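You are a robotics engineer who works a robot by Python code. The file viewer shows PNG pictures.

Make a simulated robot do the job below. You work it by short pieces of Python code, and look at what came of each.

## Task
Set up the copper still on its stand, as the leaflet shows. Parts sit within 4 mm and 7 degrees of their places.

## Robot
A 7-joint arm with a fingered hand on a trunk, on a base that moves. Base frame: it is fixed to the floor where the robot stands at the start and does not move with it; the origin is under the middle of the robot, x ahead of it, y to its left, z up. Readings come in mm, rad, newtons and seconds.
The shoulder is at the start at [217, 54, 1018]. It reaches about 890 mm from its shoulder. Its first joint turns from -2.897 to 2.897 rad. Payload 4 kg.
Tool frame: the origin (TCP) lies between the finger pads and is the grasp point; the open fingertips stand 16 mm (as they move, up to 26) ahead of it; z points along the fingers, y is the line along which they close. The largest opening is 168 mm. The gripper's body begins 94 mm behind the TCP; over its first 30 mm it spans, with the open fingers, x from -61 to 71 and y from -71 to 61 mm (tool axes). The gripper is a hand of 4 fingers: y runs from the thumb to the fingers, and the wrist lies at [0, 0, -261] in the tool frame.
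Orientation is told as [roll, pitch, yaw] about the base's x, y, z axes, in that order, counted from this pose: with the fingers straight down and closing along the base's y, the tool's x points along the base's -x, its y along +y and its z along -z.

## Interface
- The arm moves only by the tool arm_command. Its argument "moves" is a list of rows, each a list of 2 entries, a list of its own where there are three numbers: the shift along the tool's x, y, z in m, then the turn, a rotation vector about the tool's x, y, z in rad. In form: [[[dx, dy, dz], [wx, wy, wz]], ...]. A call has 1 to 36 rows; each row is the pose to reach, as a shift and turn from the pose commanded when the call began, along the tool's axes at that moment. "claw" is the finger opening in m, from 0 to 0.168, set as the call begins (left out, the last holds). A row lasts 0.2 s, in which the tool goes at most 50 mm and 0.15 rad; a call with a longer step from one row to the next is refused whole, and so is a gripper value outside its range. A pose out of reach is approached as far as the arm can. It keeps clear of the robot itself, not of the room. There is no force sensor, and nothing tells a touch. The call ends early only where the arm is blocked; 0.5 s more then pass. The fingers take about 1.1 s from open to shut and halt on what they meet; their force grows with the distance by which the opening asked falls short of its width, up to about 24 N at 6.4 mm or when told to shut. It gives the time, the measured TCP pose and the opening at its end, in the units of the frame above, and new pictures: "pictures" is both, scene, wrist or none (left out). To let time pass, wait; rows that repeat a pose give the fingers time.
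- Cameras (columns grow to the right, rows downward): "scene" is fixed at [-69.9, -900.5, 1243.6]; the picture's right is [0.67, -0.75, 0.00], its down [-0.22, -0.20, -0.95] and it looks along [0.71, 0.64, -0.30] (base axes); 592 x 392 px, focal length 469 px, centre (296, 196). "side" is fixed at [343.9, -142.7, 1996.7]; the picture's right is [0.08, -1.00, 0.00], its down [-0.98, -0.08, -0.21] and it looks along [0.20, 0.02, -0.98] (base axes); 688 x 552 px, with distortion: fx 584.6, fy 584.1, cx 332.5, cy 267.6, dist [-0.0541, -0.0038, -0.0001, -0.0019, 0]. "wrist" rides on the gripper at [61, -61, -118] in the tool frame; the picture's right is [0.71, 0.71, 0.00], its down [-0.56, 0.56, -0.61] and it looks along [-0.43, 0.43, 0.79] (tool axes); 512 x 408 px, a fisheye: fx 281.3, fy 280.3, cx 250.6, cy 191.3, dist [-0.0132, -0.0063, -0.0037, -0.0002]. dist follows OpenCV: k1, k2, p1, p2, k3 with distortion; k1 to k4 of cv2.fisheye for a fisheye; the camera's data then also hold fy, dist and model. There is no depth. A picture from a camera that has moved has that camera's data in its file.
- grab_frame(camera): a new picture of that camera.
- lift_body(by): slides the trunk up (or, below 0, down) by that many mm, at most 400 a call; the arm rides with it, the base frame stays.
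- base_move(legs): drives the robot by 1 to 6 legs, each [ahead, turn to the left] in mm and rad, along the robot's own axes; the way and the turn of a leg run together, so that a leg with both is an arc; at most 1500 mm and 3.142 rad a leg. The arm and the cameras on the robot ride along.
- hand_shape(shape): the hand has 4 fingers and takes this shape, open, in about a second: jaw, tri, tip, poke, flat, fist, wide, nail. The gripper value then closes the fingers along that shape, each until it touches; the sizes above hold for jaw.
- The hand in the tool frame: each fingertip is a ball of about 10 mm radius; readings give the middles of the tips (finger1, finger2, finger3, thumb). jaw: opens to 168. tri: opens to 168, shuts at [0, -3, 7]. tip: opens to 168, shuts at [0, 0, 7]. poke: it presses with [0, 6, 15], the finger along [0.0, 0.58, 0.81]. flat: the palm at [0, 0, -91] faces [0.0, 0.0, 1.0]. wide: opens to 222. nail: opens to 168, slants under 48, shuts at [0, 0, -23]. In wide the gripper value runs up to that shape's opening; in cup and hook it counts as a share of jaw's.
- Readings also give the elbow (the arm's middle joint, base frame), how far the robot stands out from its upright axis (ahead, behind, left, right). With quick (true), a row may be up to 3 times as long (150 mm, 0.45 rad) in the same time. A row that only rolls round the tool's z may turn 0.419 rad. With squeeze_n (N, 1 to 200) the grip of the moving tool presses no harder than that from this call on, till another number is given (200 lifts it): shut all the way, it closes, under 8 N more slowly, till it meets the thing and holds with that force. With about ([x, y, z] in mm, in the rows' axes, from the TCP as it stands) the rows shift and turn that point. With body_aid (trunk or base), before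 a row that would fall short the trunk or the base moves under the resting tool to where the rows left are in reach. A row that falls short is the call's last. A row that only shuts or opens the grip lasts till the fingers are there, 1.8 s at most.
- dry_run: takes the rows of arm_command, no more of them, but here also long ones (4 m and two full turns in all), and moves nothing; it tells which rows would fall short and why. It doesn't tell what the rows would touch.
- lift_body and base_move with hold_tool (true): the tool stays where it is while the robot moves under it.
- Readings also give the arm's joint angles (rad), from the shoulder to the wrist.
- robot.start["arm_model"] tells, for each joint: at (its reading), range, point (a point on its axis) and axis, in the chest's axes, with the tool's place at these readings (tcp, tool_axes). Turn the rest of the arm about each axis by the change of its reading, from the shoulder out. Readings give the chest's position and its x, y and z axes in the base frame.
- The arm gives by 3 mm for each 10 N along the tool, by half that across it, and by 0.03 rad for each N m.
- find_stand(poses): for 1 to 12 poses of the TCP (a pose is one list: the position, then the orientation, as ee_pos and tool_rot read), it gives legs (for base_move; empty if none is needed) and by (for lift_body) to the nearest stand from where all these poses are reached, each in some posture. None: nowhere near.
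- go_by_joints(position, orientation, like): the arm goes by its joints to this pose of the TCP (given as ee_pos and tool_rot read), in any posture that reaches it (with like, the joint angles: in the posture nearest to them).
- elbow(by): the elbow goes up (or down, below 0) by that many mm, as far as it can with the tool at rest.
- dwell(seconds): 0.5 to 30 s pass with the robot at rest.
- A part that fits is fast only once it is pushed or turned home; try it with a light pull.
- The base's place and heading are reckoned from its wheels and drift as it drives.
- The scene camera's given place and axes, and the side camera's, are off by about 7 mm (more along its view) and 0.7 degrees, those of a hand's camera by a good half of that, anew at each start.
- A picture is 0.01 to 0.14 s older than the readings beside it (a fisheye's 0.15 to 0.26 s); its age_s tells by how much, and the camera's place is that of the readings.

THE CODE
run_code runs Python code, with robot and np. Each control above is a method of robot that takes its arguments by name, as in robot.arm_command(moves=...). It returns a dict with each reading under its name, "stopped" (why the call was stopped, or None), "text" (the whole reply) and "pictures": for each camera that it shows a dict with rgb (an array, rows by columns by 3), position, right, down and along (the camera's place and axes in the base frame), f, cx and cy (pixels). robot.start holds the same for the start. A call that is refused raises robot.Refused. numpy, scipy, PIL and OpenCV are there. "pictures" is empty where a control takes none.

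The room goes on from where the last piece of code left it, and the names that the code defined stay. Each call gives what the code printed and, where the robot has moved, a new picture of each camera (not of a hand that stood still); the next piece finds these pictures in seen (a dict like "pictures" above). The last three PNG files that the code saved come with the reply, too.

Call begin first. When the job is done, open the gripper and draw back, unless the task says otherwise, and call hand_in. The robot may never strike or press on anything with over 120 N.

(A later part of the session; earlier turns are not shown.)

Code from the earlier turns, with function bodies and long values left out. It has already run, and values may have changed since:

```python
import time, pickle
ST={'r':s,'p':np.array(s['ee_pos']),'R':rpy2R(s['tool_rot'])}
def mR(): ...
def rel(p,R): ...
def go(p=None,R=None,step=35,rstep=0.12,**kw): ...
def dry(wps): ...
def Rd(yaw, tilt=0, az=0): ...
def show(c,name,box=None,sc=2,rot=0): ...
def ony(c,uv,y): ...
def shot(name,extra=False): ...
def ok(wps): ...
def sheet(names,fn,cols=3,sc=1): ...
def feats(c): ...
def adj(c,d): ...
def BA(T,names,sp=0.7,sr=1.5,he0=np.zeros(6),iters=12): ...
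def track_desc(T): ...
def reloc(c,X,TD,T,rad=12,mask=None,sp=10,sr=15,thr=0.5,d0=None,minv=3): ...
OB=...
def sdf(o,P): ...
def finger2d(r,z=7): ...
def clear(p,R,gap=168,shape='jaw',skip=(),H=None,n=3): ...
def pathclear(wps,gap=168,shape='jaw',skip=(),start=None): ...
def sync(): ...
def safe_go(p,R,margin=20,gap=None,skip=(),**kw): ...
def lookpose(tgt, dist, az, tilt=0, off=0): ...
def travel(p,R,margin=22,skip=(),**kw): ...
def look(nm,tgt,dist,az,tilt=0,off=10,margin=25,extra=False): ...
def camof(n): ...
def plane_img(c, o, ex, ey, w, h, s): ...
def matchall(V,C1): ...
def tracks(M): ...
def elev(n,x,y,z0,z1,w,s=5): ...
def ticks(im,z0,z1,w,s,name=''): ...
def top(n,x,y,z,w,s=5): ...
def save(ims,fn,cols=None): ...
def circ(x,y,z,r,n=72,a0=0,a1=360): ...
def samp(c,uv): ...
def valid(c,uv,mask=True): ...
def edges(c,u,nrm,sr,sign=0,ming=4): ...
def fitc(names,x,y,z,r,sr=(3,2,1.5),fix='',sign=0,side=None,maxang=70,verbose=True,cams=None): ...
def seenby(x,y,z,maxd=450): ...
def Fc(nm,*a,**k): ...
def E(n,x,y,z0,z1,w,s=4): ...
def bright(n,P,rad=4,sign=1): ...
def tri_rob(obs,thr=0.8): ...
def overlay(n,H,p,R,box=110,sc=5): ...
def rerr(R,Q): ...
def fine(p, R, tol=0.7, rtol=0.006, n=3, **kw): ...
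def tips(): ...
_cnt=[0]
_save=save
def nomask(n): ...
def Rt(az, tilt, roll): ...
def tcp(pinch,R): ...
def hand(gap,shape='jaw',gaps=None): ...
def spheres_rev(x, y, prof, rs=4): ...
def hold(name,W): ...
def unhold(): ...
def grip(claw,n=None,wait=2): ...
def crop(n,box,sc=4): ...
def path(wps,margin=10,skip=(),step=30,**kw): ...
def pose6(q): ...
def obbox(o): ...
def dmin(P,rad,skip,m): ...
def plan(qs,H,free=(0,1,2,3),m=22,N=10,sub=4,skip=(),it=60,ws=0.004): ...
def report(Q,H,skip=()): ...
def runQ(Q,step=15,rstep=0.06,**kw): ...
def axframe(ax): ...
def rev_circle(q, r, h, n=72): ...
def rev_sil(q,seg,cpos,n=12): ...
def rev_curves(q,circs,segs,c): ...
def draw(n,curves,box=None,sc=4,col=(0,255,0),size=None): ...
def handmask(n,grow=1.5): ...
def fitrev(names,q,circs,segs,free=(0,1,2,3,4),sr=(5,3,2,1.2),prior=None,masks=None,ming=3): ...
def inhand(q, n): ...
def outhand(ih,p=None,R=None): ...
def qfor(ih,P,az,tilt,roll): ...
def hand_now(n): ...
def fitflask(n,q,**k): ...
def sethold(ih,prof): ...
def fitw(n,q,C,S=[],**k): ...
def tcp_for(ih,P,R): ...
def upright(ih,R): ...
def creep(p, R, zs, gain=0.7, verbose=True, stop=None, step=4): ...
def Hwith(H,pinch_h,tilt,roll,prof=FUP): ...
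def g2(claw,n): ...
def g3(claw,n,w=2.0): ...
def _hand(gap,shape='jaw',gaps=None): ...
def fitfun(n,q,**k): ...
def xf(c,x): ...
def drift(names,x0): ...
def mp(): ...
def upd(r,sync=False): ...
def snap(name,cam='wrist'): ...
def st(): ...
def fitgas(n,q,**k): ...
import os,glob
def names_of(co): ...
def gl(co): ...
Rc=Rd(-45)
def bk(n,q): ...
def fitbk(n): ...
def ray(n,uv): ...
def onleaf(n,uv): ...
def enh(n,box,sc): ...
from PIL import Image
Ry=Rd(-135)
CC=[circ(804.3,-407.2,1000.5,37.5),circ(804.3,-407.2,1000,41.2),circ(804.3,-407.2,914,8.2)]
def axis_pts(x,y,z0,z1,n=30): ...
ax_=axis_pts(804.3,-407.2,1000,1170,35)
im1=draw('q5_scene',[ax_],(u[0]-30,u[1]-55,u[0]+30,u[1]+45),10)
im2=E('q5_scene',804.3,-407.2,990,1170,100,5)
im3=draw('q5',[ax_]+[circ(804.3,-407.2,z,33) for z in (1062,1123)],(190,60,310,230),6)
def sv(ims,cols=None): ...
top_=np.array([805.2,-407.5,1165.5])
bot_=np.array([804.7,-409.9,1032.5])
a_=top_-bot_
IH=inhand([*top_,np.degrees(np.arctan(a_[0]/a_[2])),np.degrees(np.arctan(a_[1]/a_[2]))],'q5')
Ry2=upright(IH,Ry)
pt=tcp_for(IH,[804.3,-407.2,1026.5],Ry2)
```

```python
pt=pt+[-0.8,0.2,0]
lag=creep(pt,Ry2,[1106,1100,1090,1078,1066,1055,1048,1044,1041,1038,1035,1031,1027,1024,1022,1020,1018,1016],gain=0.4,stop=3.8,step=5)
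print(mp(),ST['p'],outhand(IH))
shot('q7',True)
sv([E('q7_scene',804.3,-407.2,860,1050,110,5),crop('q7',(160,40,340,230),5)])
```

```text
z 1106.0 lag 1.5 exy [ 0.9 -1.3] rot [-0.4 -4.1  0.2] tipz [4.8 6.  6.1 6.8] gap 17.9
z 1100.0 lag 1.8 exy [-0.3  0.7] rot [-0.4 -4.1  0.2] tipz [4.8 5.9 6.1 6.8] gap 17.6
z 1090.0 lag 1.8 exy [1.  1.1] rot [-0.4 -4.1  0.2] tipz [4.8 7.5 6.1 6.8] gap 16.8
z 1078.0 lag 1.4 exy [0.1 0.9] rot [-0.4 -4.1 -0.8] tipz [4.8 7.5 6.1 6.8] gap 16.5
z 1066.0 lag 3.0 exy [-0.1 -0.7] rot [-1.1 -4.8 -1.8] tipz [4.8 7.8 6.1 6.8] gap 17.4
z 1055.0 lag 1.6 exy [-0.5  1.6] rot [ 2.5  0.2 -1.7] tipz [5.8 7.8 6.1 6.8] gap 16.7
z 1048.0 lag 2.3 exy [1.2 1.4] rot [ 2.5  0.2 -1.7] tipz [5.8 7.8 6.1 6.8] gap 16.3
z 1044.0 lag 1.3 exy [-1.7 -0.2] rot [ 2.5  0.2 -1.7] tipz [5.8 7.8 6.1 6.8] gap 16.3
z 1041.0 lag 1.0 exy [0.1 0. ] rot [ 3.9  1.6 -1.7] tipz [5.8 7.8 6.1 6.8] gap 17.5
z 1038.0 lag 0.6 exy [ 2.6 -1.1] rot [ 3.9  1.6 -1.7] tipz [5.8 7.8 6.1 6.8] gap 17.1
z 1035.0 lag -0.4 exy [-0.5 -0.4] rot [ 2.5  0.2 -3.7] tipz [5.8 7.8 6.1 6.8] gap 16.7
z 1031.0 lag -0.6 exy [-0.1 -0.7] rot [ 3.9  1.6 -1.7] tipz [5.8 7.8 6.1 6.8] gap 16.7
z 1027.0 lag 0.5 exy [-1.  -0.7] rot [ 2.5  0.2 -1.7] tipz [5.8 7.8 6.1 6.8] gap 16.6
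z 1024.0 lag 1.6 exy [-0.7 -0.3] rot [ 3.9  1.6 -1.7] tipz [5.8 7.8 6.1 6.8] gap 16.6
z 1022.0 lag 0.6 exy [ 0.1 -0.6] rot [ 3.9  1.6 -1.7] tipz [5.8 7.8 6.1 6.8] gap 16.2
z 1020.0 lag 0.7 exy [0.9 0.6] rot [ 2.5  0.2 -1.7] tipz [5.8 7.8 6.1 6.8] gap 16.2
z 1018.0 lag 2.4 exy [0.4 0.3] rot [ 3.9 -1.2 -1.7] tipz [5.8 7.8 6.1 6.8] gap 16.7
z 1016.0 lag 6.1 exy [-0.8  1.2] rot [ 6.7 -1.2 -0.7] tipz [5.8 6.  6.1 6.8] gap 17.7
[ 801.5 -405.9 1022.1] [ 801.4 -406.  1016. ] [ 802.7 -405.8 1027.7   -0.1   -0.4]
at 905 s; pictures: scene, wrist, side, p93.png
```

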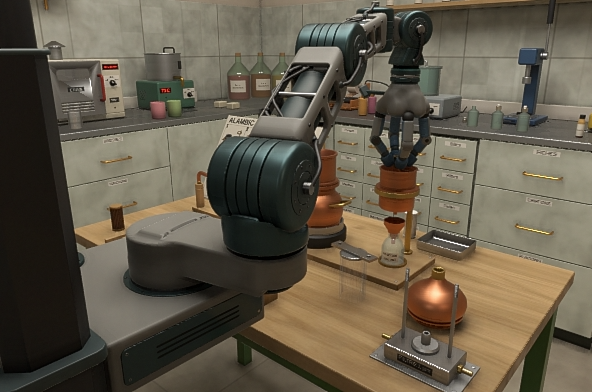

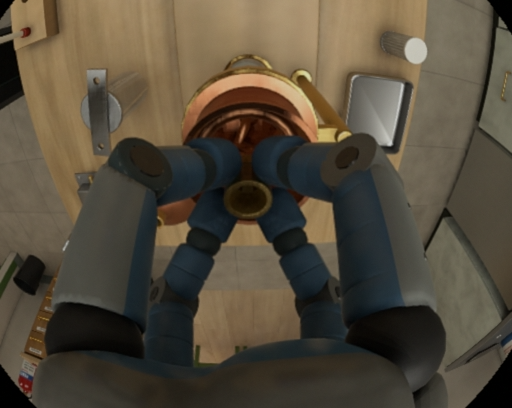

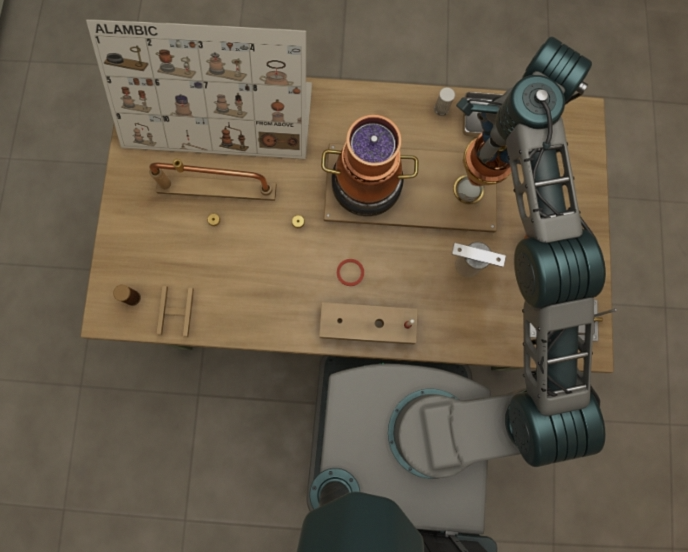

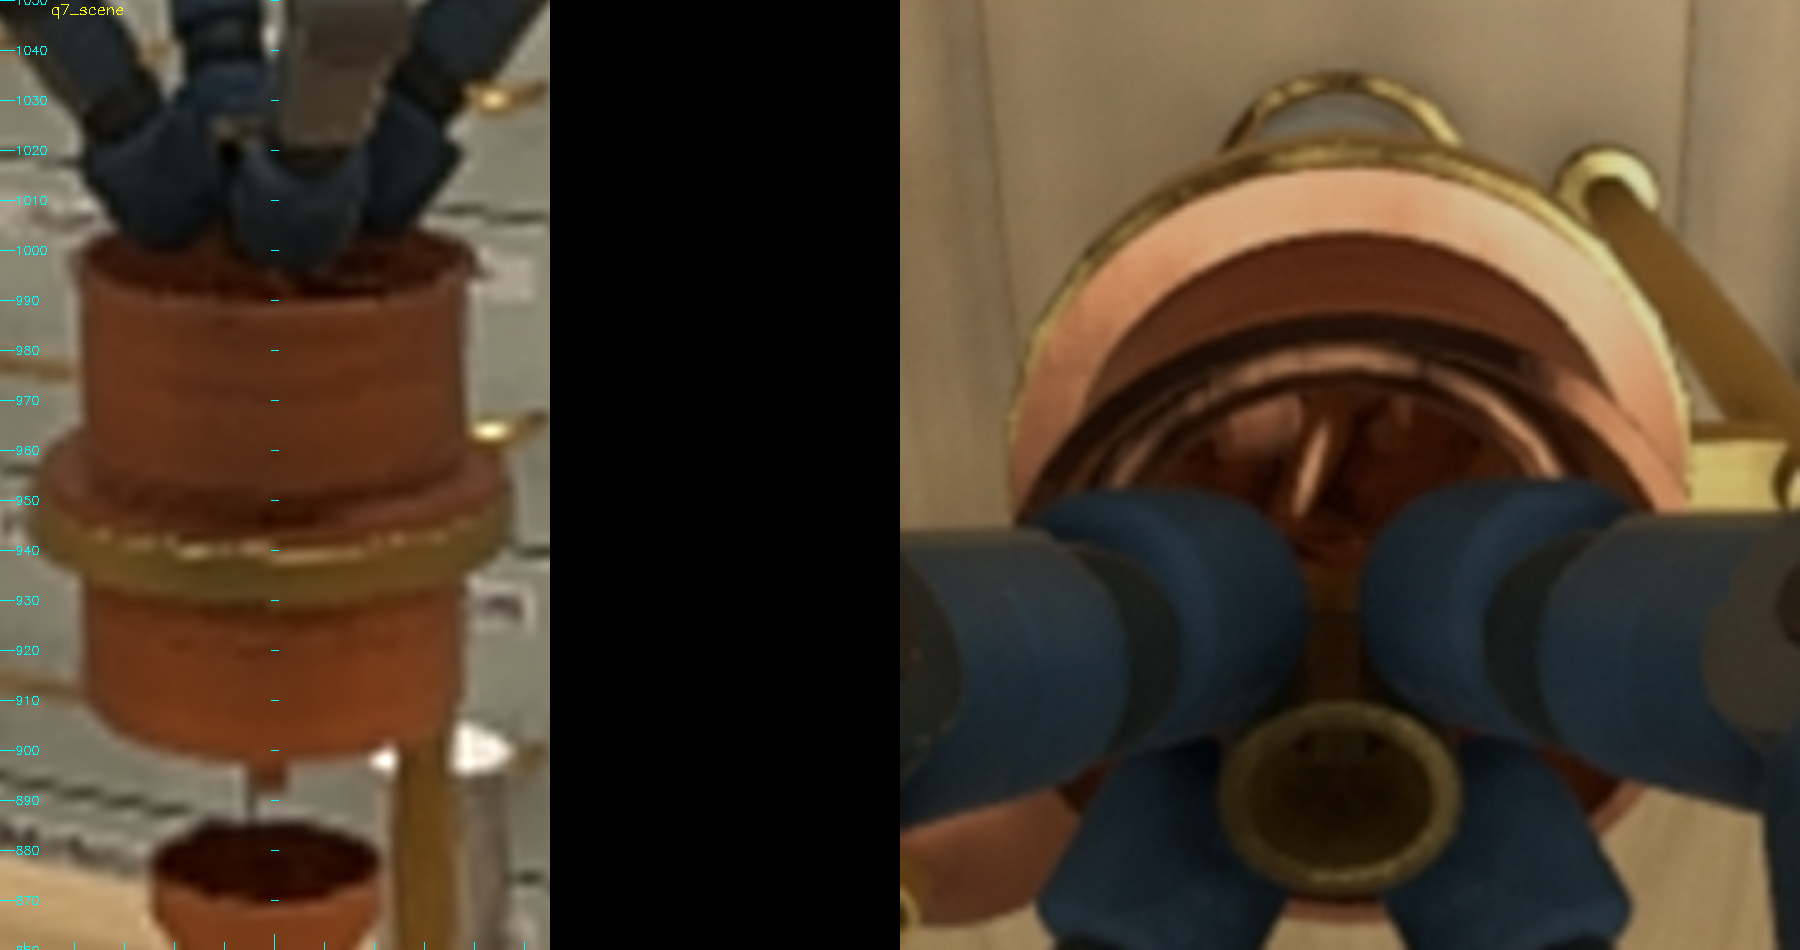

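```python
print(ST['r']['joint angles'],ST['r']['trunk travel left (down, up)'])
go(ST['p']+[0.6,-0.6,4.0],ST['R'],step=2);print(mp())
grip(0.0,3,wait=2)
grip(0.034,20,wait=3)
unhold()
go(ST['p']+[0,0,12],ST['R'],step=4)
go(ST['p']+[0,0,22],ST['R'],step=10)
grip(0.168,wait=3)
go([804,-425,1062],Ry)
shot('q8',True)
print(ST['r']['joint angles'],ST['r']['elbow'])
for n in ('q8',):
    a=fitc([n],803.5,-406.5,1026.5,9.1,fix='zr');fitc([n],803.5,-406.5,1026.5,11.8,fix='r');b=fitc([n],804.3,-407.2,1000.5,37.5,fix='zr');fitc([n],804.3,-407.2,1000.5,41.2,fix='r')
sv([draw('q8',[circ(*a),circ(*b)],(160,10,340,200),5),E('q8_scene',804.3,-407.2,860,1050,110,5)])
```

```text
[1.333, -1.611, 0.817, 0.721, 0.796, 1.6, 0.26] [-567.0, 23.0]
[ 801.8 -406.2 1022.3]
gap 16.7 tips [[19.7, -0.4, 6.3], [-0.5, 19.3, 7.7], [-18.7, -0.3, 6.4], [0.0, -17.8, 6.5]] p [ 801.6 -407.  1020.9]
gap 33.4 tips [[26.0, -0.2, 6.6], [-0.2, 27.5, 8.1], [-27.2, -0.3, 6.2], [0.8, -27.5, 6.8]] p [ 802.1 -405.8 1021.1]
gap 167.7 tips [[92.2, -0.3, 6.5], [0.8, 93.4, 7.4], [-93.7, 1.0, 7.5], [0.7, -94.7, 6.2]] p [ 803.3 -406.5 1055.5]
[1.059, -1.281, 0.548, 1.023, 0.66, 1.569, 0.339] [534.0, -434.7, 1287.8]
fit [ 802.1 -406.4 1026.5    9.1] views 1 n 66 med 0.35
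fit [ 801.9 -408.3 1023.1   11.8] views 1 n 72 med 0.18
fit [ 803.6 -406.4 1000.5   37.5] views 1 n 72 med 0.24
fit [ 803.7 -407.2  998.3   41.2] views 1 n 71 med 0.11
at 914 s; pictures: scene, wrist, side, p94.png
```

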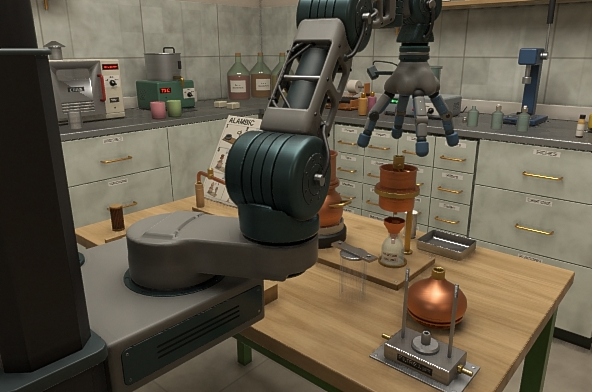

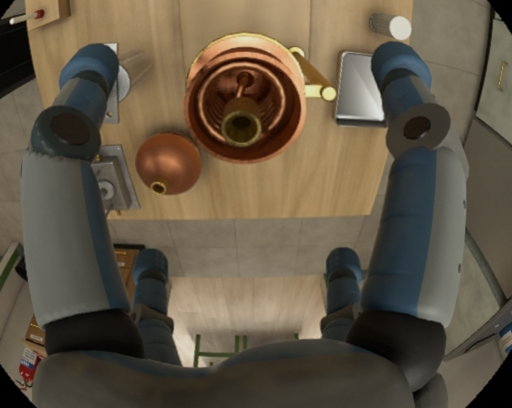

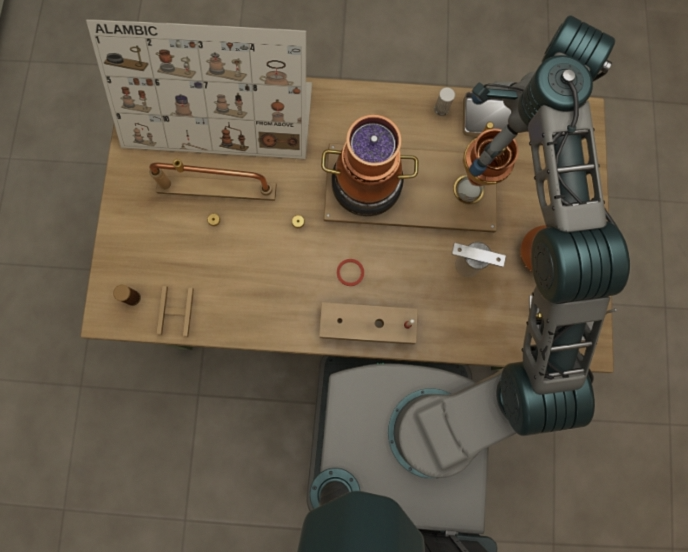

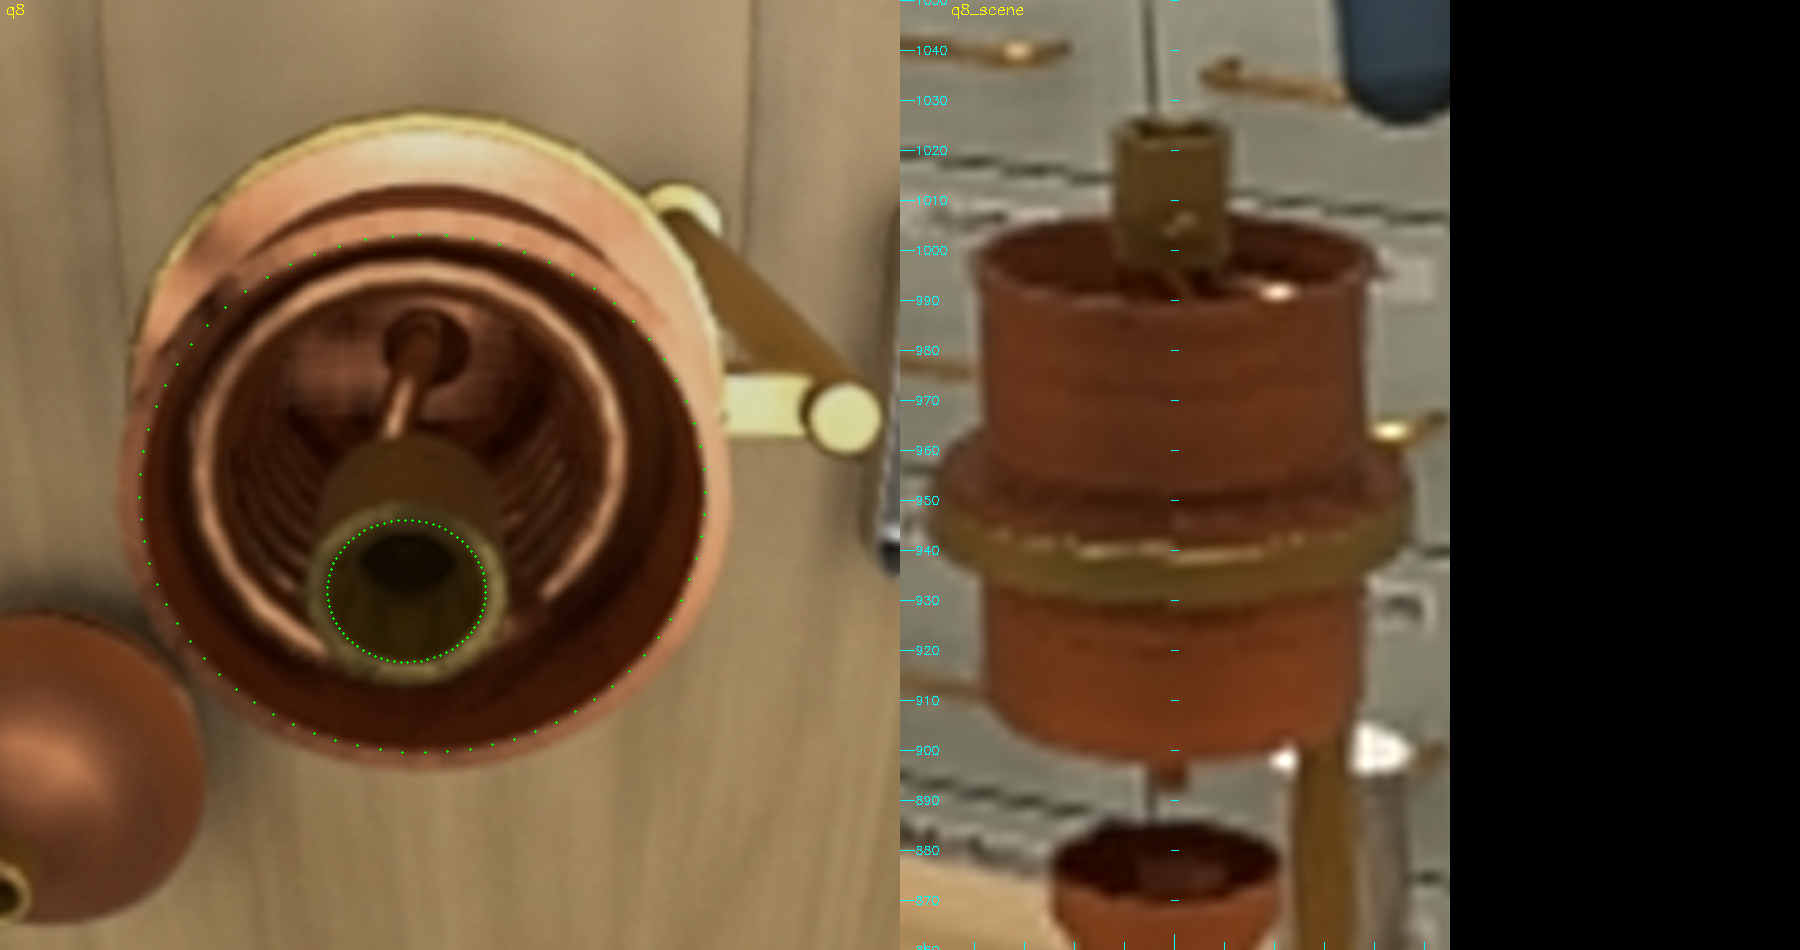

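```python
OB['coil']=[('cyl',802.4,-407,12,990,1025.5)]
for yaw in (-135,-90,-45):
    Rz=Rd(yaw)
    print(yaw,clear([675.3,-575.5,856],Rz,60,skip=('dome',)),clear([675.3,-575.5,900],Rz,168))
    w=[(np.array([790,-440,1100.]),Ry),(np.array([700,-570,1060.]),Rz),(np.array([675.3,-575.5,900.]),Rz),(np.array([675.3,-575.5,856.]),Rz),(np.array([675.3,-575.5,1000.]),Rz),(np.array([690,-400,1130.]),Rz),(np.array([802,-181,1130.]),Rz),(np.array([802,-181,1084.]),Rz)]
    print(ok(w)[1][:300])
print(robot.start['arm_model'])
```

```text
-135 [(57.4, 'glass', 'f4'), (71.4, 'appar', 'f3n'), (77.5, 'table', 'f1t')] [(41.2, 'glass', 'f4t'), (57.2, 'appar', 'f3n'), (65.9, 'cond', 'f1n')]
every row is in reach
fingertips at the last pose, as now bent (base frame): [[873.0, -116.0, 1078.0], [872.0, -247.0, 1078.0], [740.0, -248.0, 1078.0], [741.0, -115.0, 1079.0]]
-90 [(52.5, 'glass', 'f1'), (55.0, 'appar', 'f4'), (77.5, 'table', 'f1t')] [(26.9, 'appar', 'f4n'), (37.4, 'glass', 'f1t'), (75.5, 'dome', 'f1t')]
every row is in reach
fingertips at the last pose, as now bent (base frame): [[807.0, -88.0, 1078.0], [900.0, -181.0, 1078.0], [807.0, -275.0, 1078.0], [713.0, -181.0, 1079.0]]
-45 [(57.4, 'glass', 'f1'), (61.2, 'appar', 'cam'), (77.5, 'table', 'f1t')] [(41.2, 'glass', 'f1t'), (57.2, 'appar', 'f4n'), (65.9, 'cond', 'f2n')]
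every row is in reach
fingertips at the last pose, as now bent (base frame): [[741.0, -115.0, 1078.0], [873.0, -116.0, 1078.0], [873.0, -248.0, 1078.0], [740.0, -248.0, 1079.0]]
{'at': [-0.33074, -0.75695, -0.12898, 1.69925, -0.30351, 1.57132, -0.17959], 'range': [[-2.86234, 2.86234], [-2.35619, 2.35619], [-1.46608, 2.05949], [0.03491, 2.56563], [-1.46608, 1.46608], [-2.00713, 2.00713], [-3.00197, 3.00197]], 'point': [[60.0, -0.1, -159.7], [217.0, 53.8, -79.7], [217.0, 53.8, 0.1], [217.9, 55.4, 264.8], [316.2, 242.7, 300.9], [329.5, 316.4, 300.9], [329.5, 316.4, 230.9]], 'axis': [[0.0, 0.0001, -1.0], [0.0, 0.0001, -1.0], [-0.8855, 0.4646, 0.0001], [-0.8855, 0.4646, 0.0001], [0.0002, 0.0005, -1.0], [-0.9839, 0.1787, -0.0001], [0.0001, 0.0001, -1.0]], 'slides': [False, False, False, False, False, False, False], 'tcp': [329.6, 316.4, 40.1], 'tool_axes': [[-1.0, 0.0001, -0.0001], [0.0001, 1.0, 0.0001], [0.0001, 0.0001, -1.0]]}
at 914 s; pictures: scene, wrist, side
```

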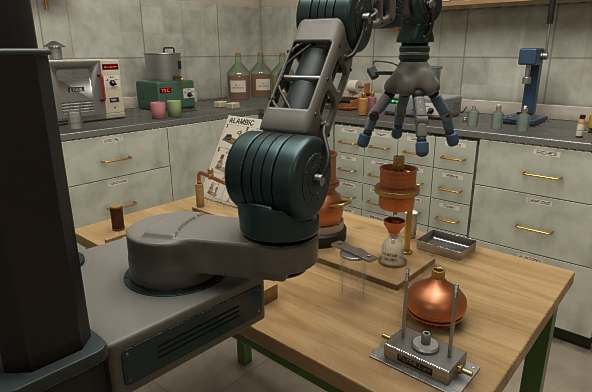

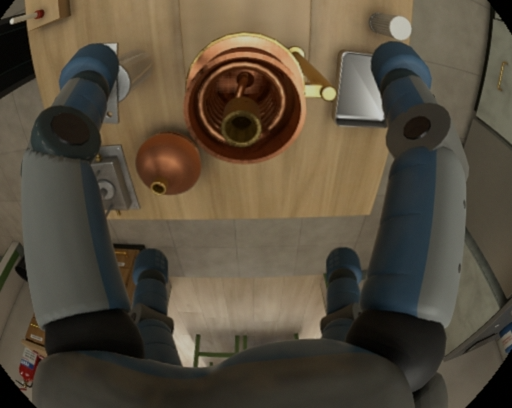

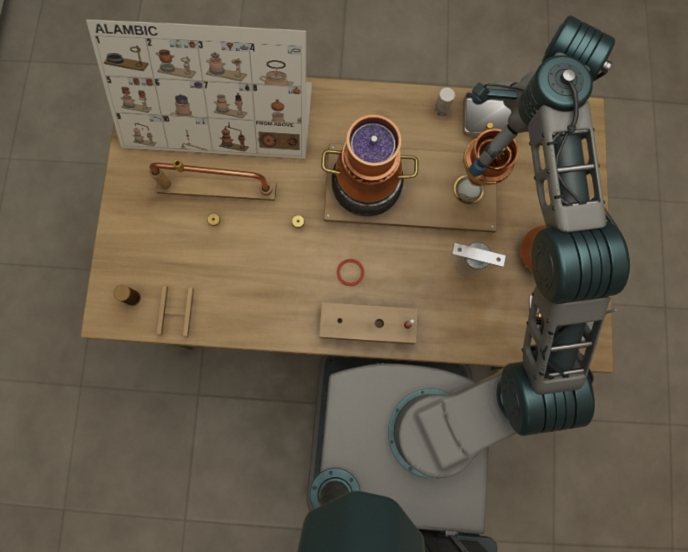

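```python
path([(np.array([800,-430,1150.]),Ry),(np.array([740,-520,1160.]),Rd(-90)),(np.array([720,-560,1160.]),Rc)],margin=20)
print(ST['r']['joint angles'],ST['r']['elbow'])
r=robot.go_by_joints(position=ST['r']['ee_pos'],orientation=ST['r']['tool_rot'],like=[-0.3,1.1,0.2,1.3,0,1.6,-1.5])
upd(r,True);print(r['stopped'],r['joint angles'],r['elbow'],mp(),ST['p'])
```

```text
clear (65.9, 'cond', 'f1t', [804.0, -426.0, 1073.0])
[0.716, -0.347, 0.072, 1.34, 0.014, 1.728, -1.175] [463.5, -457.1, 1341.0]
None [-0.12, 0.862, 0.23, 1.134, 0.012, 1.775, -1.545] [530.2, -372.2, 1327.2] [ 721.2 -560.9 1162. ] [ 721.2 -560.9 1162. ]
at 921 s; pictures: scene, wrist, side
```

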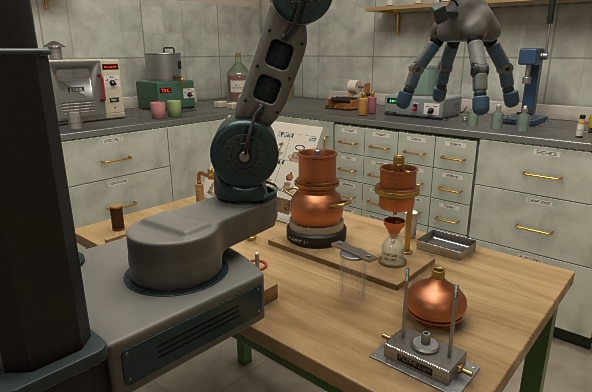

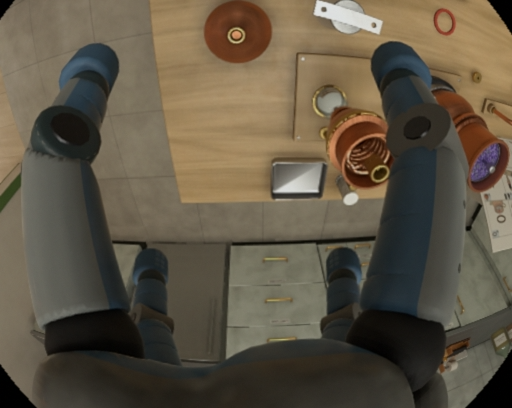

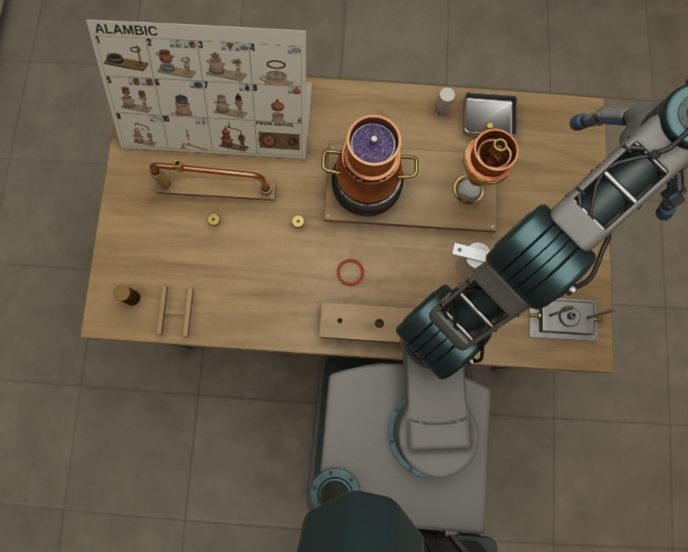

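```python
path([(np.array([685,-578,1050.]),Rc),(np.array([675,-576,930.]),Rc)],margin=20)
shot('r0',True)
grip(0.06,wait=3)
pd=np.array([675.3,-575.5,856.])
go(pd+[0,0,32],Rc);shot('r1')
print(ST['r']['joint angles'],mp(),rerr(mR(),Rc)*1000)
for n in ('r0','r1'):
    a=fitc([n],675.3,-575.5,860,9.0,fix='zr');fitc([n],675.3,-575.5,860,11.9,fix='zr')
sv([draw(n,[circ(675.3,-575.5,860,9.0),circ(675.3,-575.5,860,11.9),circ(675.3,-575.5,800,56)],(160,20,340,220),4) for n in ('r0','r1')]+[E('r0_scene',675.3,-575.5,750,870,130,5)])
```

```text
clear (58.0, 'ring', 'f2n', [677.0, -576.0, 952.0])
gap 61.2 tips [[38.7, -0.3, 6.2], [0.4, 39.5, 6.2], [-38.9, -0.3, 5.5], [-0.3, -40.0, 6.1]] p [ 676.9 -575.2  931.6]
[-0.264, 1.162, 0.382, 1.925, -0.002, 0.836, -1.696] [ 674.3 -572.9  885.8] [ 0.7 -2.1  4.4]
fit [ 675.5 -575.8  860.     9. ] views 1 n 72 med 0.39
fit [ 676.  -575.7  860.    11.9] views 1 n 72 med 0.28
fit [ 674.6 -575.3  860.     9. ] views 1 n 72 med 0.36
fit [ 674.8 -575.6  860.    11.9] views 1 n 71 med 0.41
at 928 s; pictures: scene, wrist, side, p95.png
```

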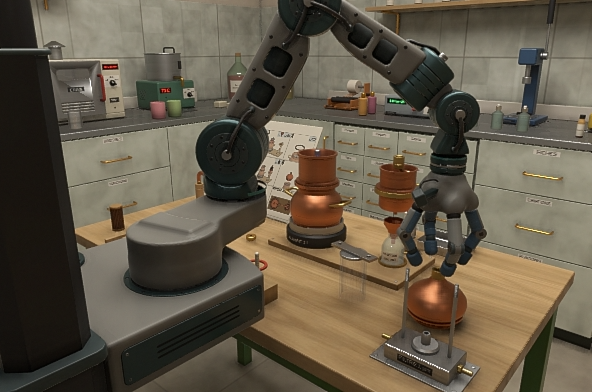

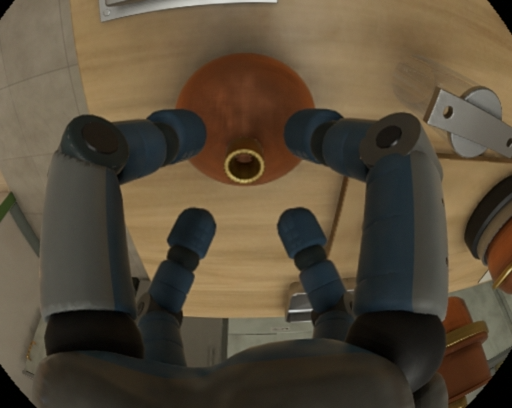

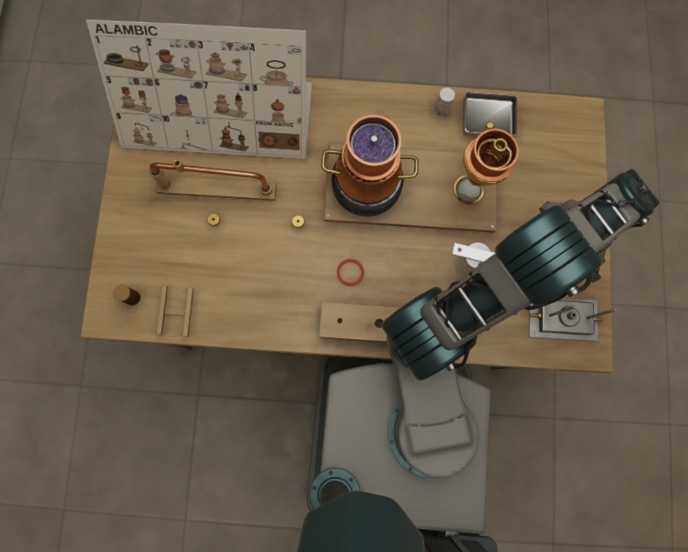

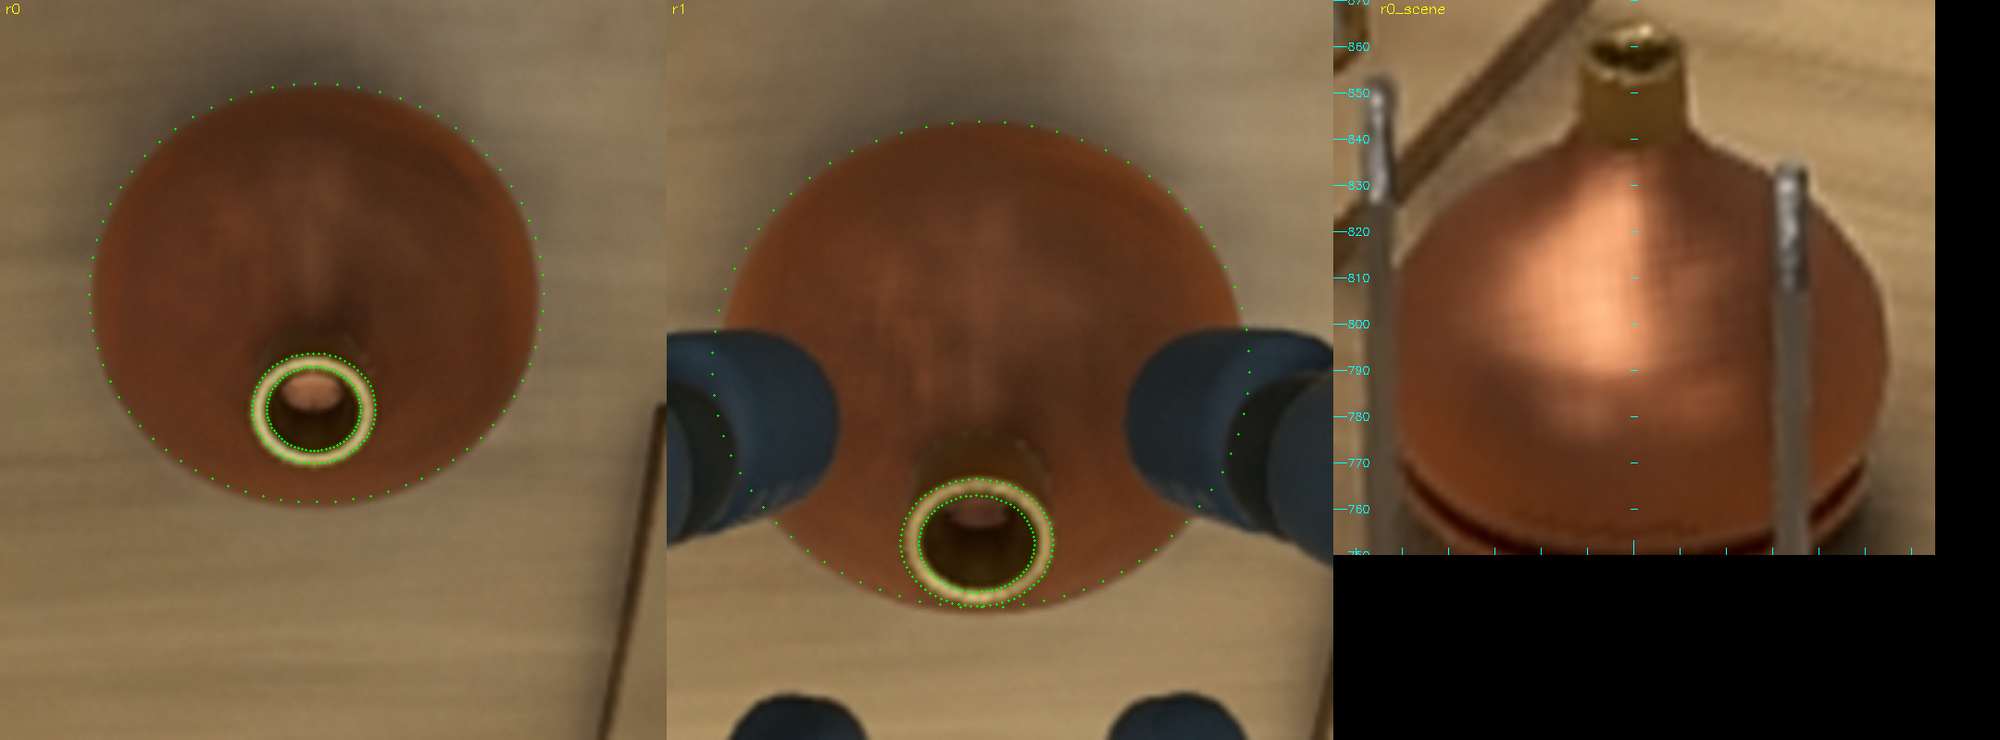

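```python
pd=np.array([675.3,-575.6,858.0])
creep(pd,Rc,pd[2]+np.array([16,8,3,1,0]),gain=0.6,step=8)
grip(0.0,5,wait=6)
shot('r2',True)
grip(0.0,20,wait=3)
go(ST['p']+[0,0,6],ST['R'],step=3);print(mp(),tips())
go(ST['p']+[0,0,10],ST['R'],step=4);print(mp(),tips())
upd(robot.dwell(seconds=1.5))
shot('r3',True)
sv([crop(n,(150,50,350,250),4) for n in ('r2','r3')])
```

```text
z 874.0 lag -0.4 exy [ 0.5 -1.8] rot [ 2.1 -0.7  4.4] tipz [6.2 5.3 5.5 6.1] gap 61.3
z 866.0 lag 0.8 exy [-1.2 -0.6] rot [ 2.1 -0.7  4.4] tipz [6.2 5.3 5.5 6.1] gap 61.3
z 861.0 lag -0.5 exy [1.2 0.8] rot [ 2.1 -0.7  4.4] tipz [6.2 5.3 5.5 6.1] gap 61.3
z 859.0 lag 0.6 exy [-0.2 -0.6] rot [ 0.7 -2.1  4.4] tipz [6.2 5.3 5.5 6.1] gap 61.3
z 858.0 lag 0.2 exy [0.  1.3] rot [ 0.7 -2.1  4.4] tipz [6.2 5.3 5.5 6.1] gap 61.3
gap 23.5 tips [[19.4, 0.0, 4.4], [0.4, 19.3, 5.6], [-20.4, 0.8, 6.1], [0.0, -18.8, 5.8]] p [ 675.1 -574.4  858. ]
gap 23.2 tips [[16.6, 0.4, 5.1], [-0.5, 18.9, 4.8], [-19.1, 0.0, 5.2], [0.0, -17.4, 4.5]] p [ 675.4 -574.5  857.7]
[ 675.  -574.5  861.7] [[ 16.6   0.4   5.1]
 [ -0.5  18.9   4.8]
 [-17.9   0.    4.8]
 [  0.  -17.4   4.5]]
[ 676.5 -574.5  874.8] [[ 16.6   0.4   5.1]
 [  0.3  17.5   5.8]
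 [-17.9   0.    4.8]
 [  0.  -17.4   4.5]]
at 940 s; pictures: scene, wrist, side, p96.png
```

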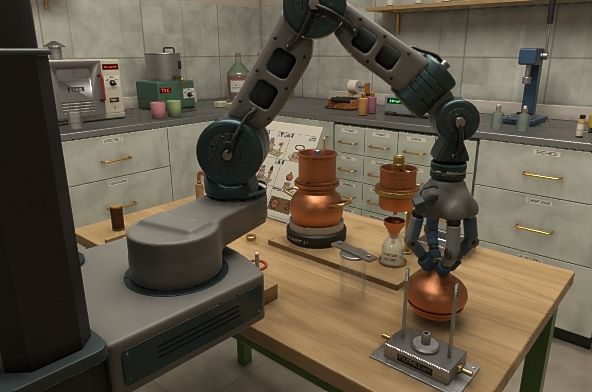

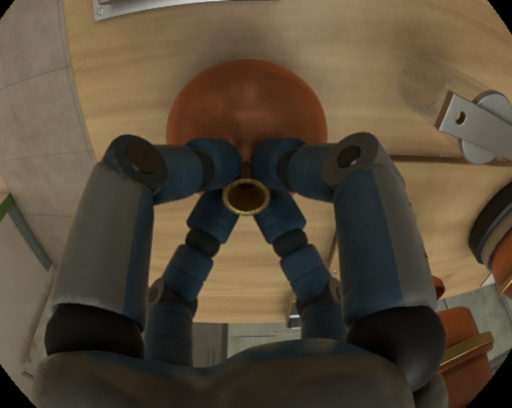

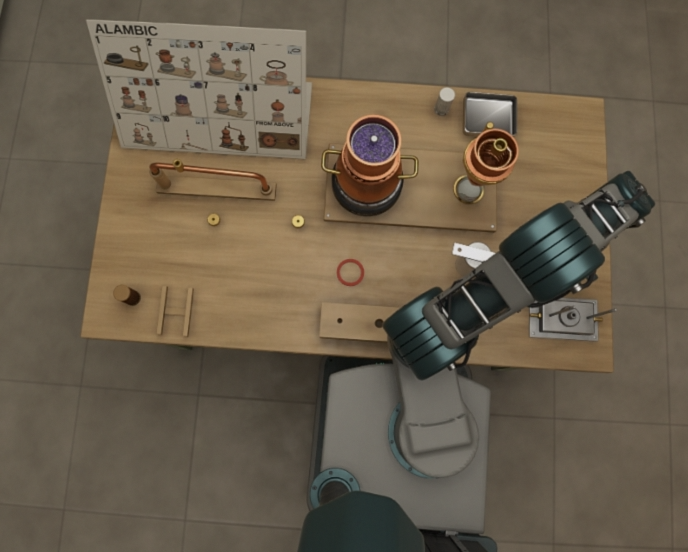

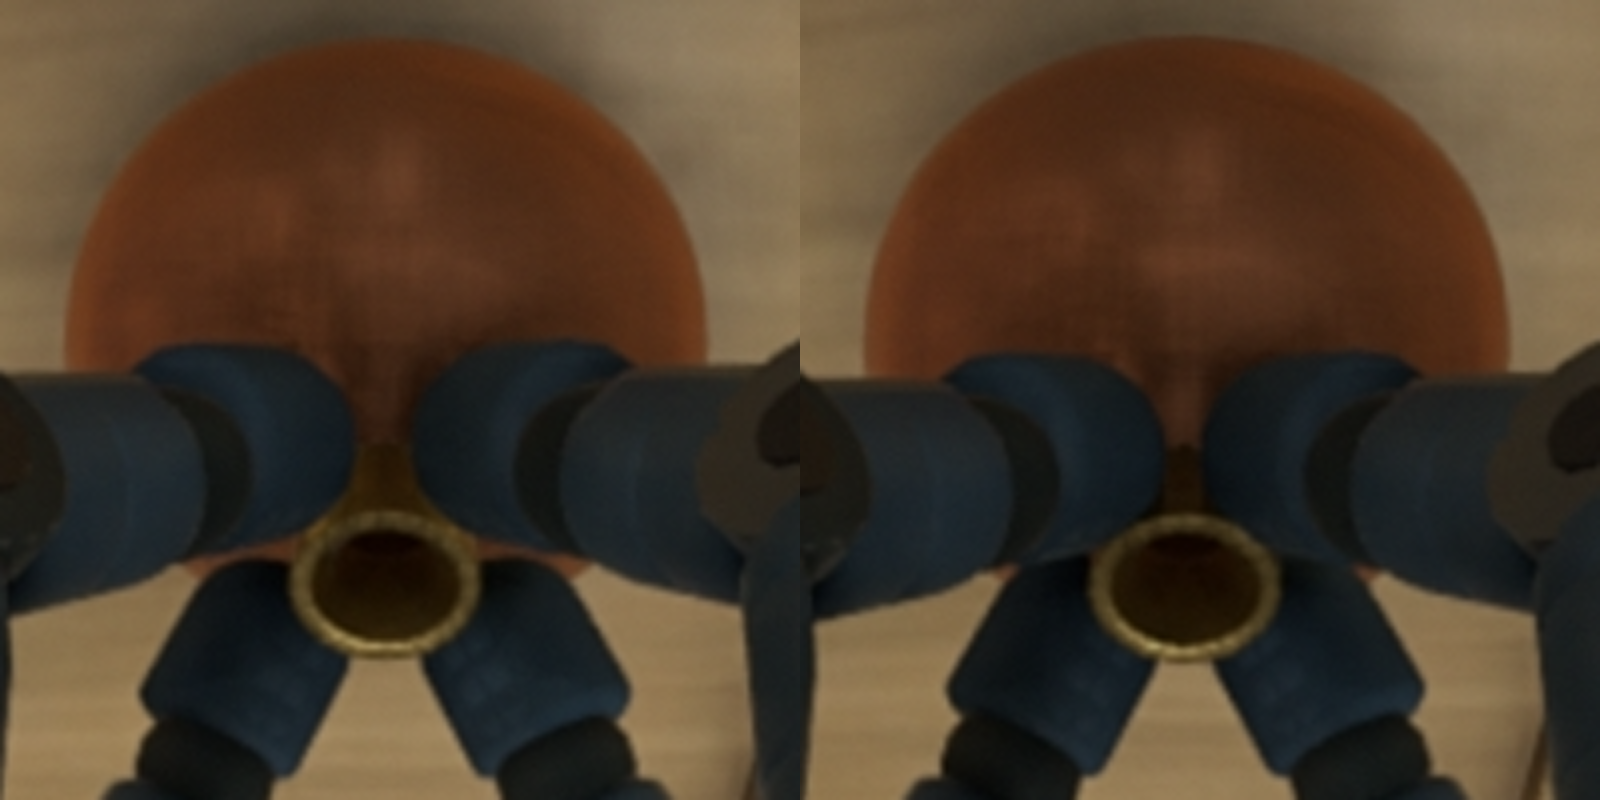

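```python
OB.pop('dome')
IH=inhand([675.3,-575.6,860,0,0],'r2');print(IH)   # reference: the socket's top
sethold(IH,[(42,-95),(50,-86),(55,-72),(56,-60),(52,-48),(42,-36),(25,-26)])
pt=tcp_for(IH,[802.4,-181.0,1089.],Rc);print(pt)
WP=[(np.array([675,-575,960.]),Rc),(np.array([665,-480,1060.]),Rc),(np.array([670,-330,1135.]),Rc),(np.r_[pt[:2],1135],Rc),(np.r_[pt[:2],1118],Rc)]
path(WP,margin=8,step=20)
fine(np.r_[pt[:2],1116],Rc)
print(mp(),tips(),ST['r']['joint angles'],outhand(IH))
shot('r4',True)
CC=[circ(802.4,-181,1001,45.5),circ(802.4,-181,1001,50.2)]
sv([draw('r4',CC,(150,20,350,230),4),E('r4_scene',802.4,-181,970,1130,140,6)])
```

```text
(array([-1. , -0.7, -2. ]), array([-0.,  0., -1.]))
[ 802.2 -179.8 1087. ]
clear (19.4, 'col', 'held', [802.0, -180.0, 1118.0])
[ 802.8 -180.6 1115.7] [[ 16.6   0.4   5.1]
 [  0.3  17.5   5.8]
 [-17.9   0.    4.8]
 [  0.  -17.4   4.5]] [-0.771, 0.688, 0.307, 1.199, -0.037, 1.635, -0.677] [ 803.  -181.8 1117.7    0.1    0.2]
at 952 s; pictures: scene, wrist, side, p97.png
```

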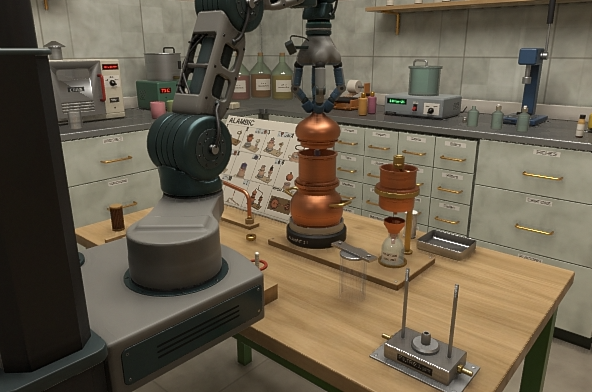

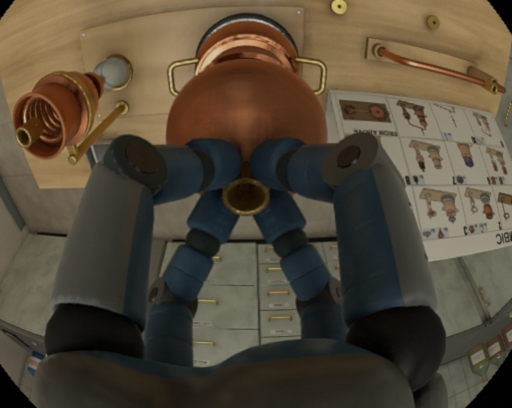

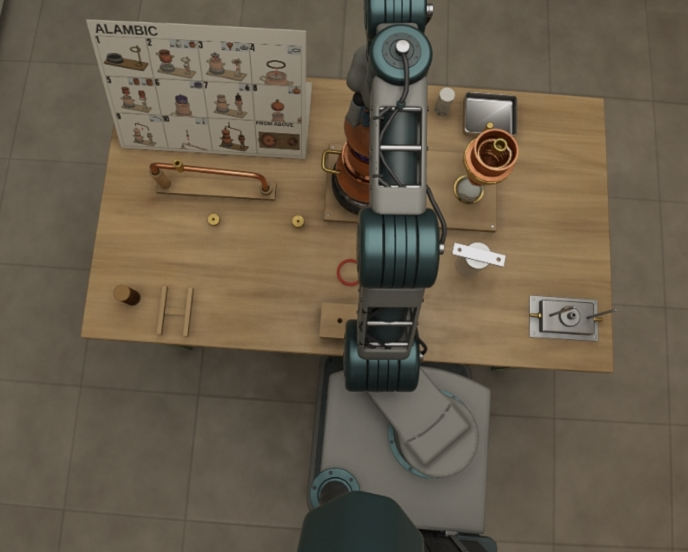

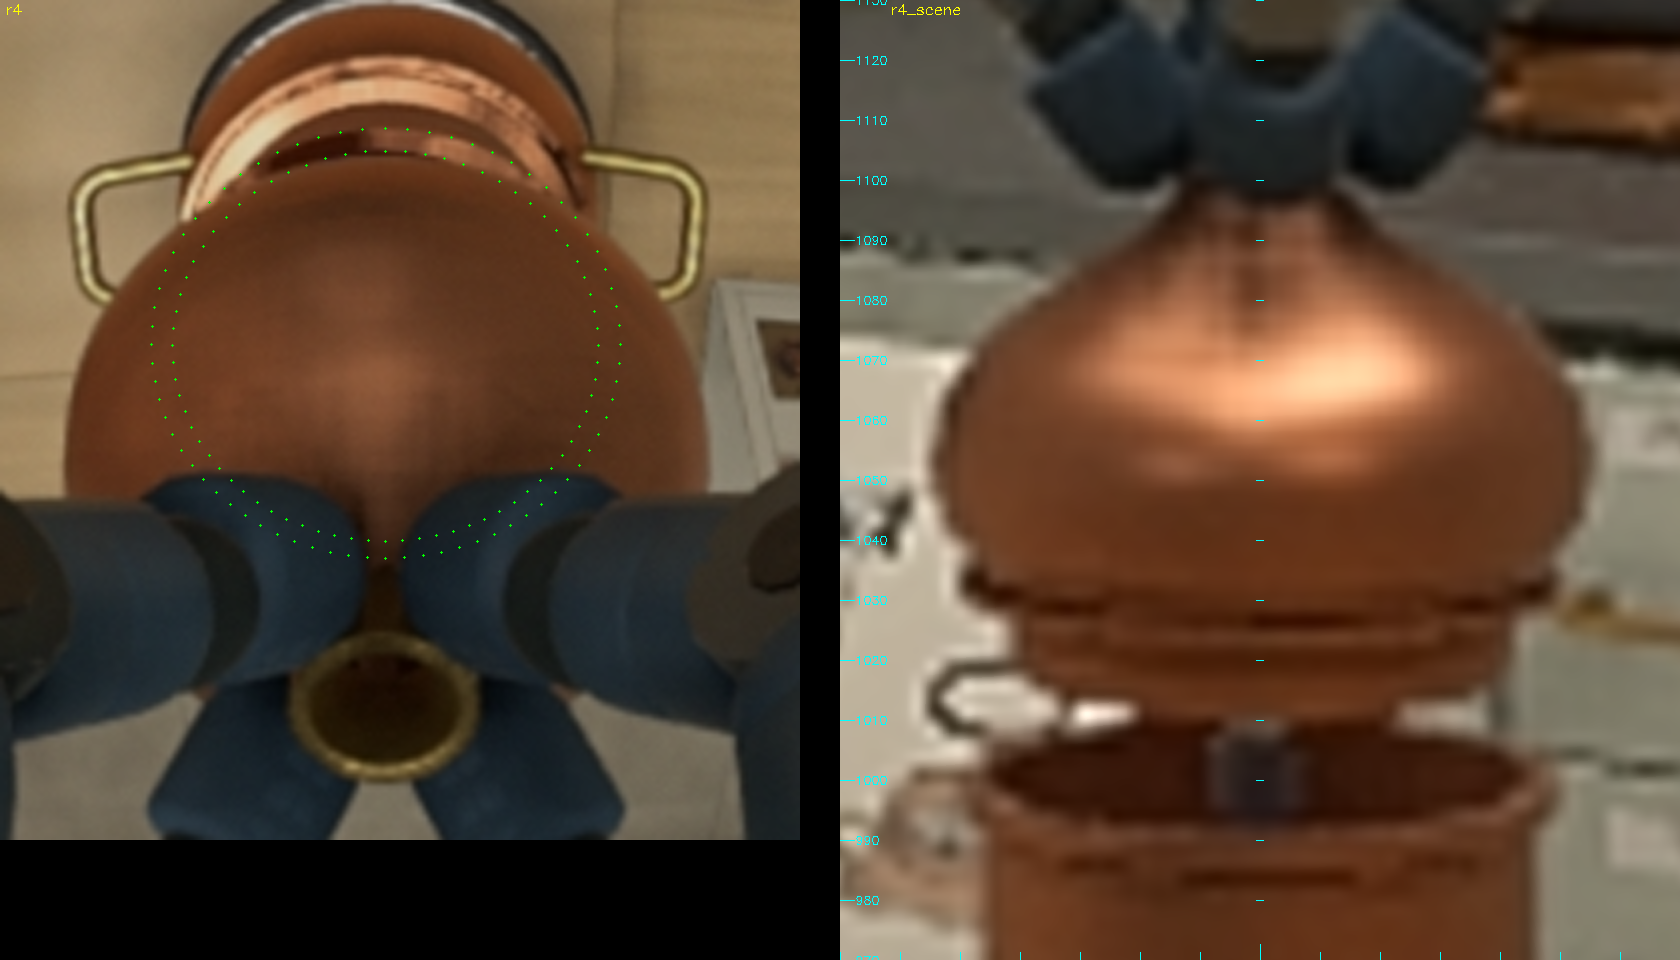

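```python
pt=np.r_[mp()[:2]+[-0.2,-0.1],pt[2]]
lag=creep(pt,Rc,pt[2]+np.array([22,16,12,9,6,3,1,-1,-3,-5]),gain=0.35,stop=3.8,step=4)
print(mp(),ST['p'],outhand(IH))
shot('r5',True)
sv([crop('r5',(150,20,350,230),4),E('r5_scene',802.4,-181,950,1110,140,6)])
```

```text
z 1109.0 lag -1.0 exy [2.4 0.9] rot [-2.8 -0.   5.4] tipz [5.1 5.8 4.8 4.5] gap 23.5
z 1103.0 lag -0.3 exy [-1.1  1.6] rot [ 2.1  3.5 -3.6] tipz [5.1 5.8 4.8 4.5] gap 23.5
z 1099.0 lag -2.2 exy [ 0.1 -0.2] rot [ 2.1  3.5 -3.6] tipz [3.9 5.8 4.8 4.5] gap 23.4
z 1096.0 lag -1.7 exy [-1.  0.] rot [ 1.4 -1.4  2.4] tipz [3.9 5.8 4.8 4.5] gap 22.3
z 1093.0 lag -1.5 exy [-0.9 -0.2] rot [ 0.7 -0.7  2.4] tipz [3.9 5.8 4.8 4.5] gap 22.3
z 1090.0 lag -3.0 exy [ 0.2 -0.1] rot [ 2.8  1.4 -1.6] tipz [3.9 5.8 4.8 4.5] gap 22.3
z 1088.0 lag -1.8 exy [ 1.6 -0.8] rot [0.7 0.7 2.4] tipz [3.9 5.8 4.8 4.5] gap 22.3
z 1086.0 lag -0.5 exy [0.5 1. ] rot [0.7 0.7 2.4] tipz [2.9 3.6 3.  3.2] gap 22.5
z 1084.0 lag 1.2 exy [0.7 1.1] rot [ 1.4 -1.4  0.4] tipz [2.9 3.7 3.3 2.8] gap 23.5
z 1082.0 lag 2.2 exy [0.5 0.7] rot [ 1.4 -5.7  1.4] tipz [2.9 3.7 3.3 2.8] gap 23.4
[ 803.1 -180.1 1084.2] [ 801.3 -181.  1082. ] [ 803.3 -181.3 1086.2   -0.2   -0. ]
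at 960 s; pictures: scene, wrist, side, p98.png
```

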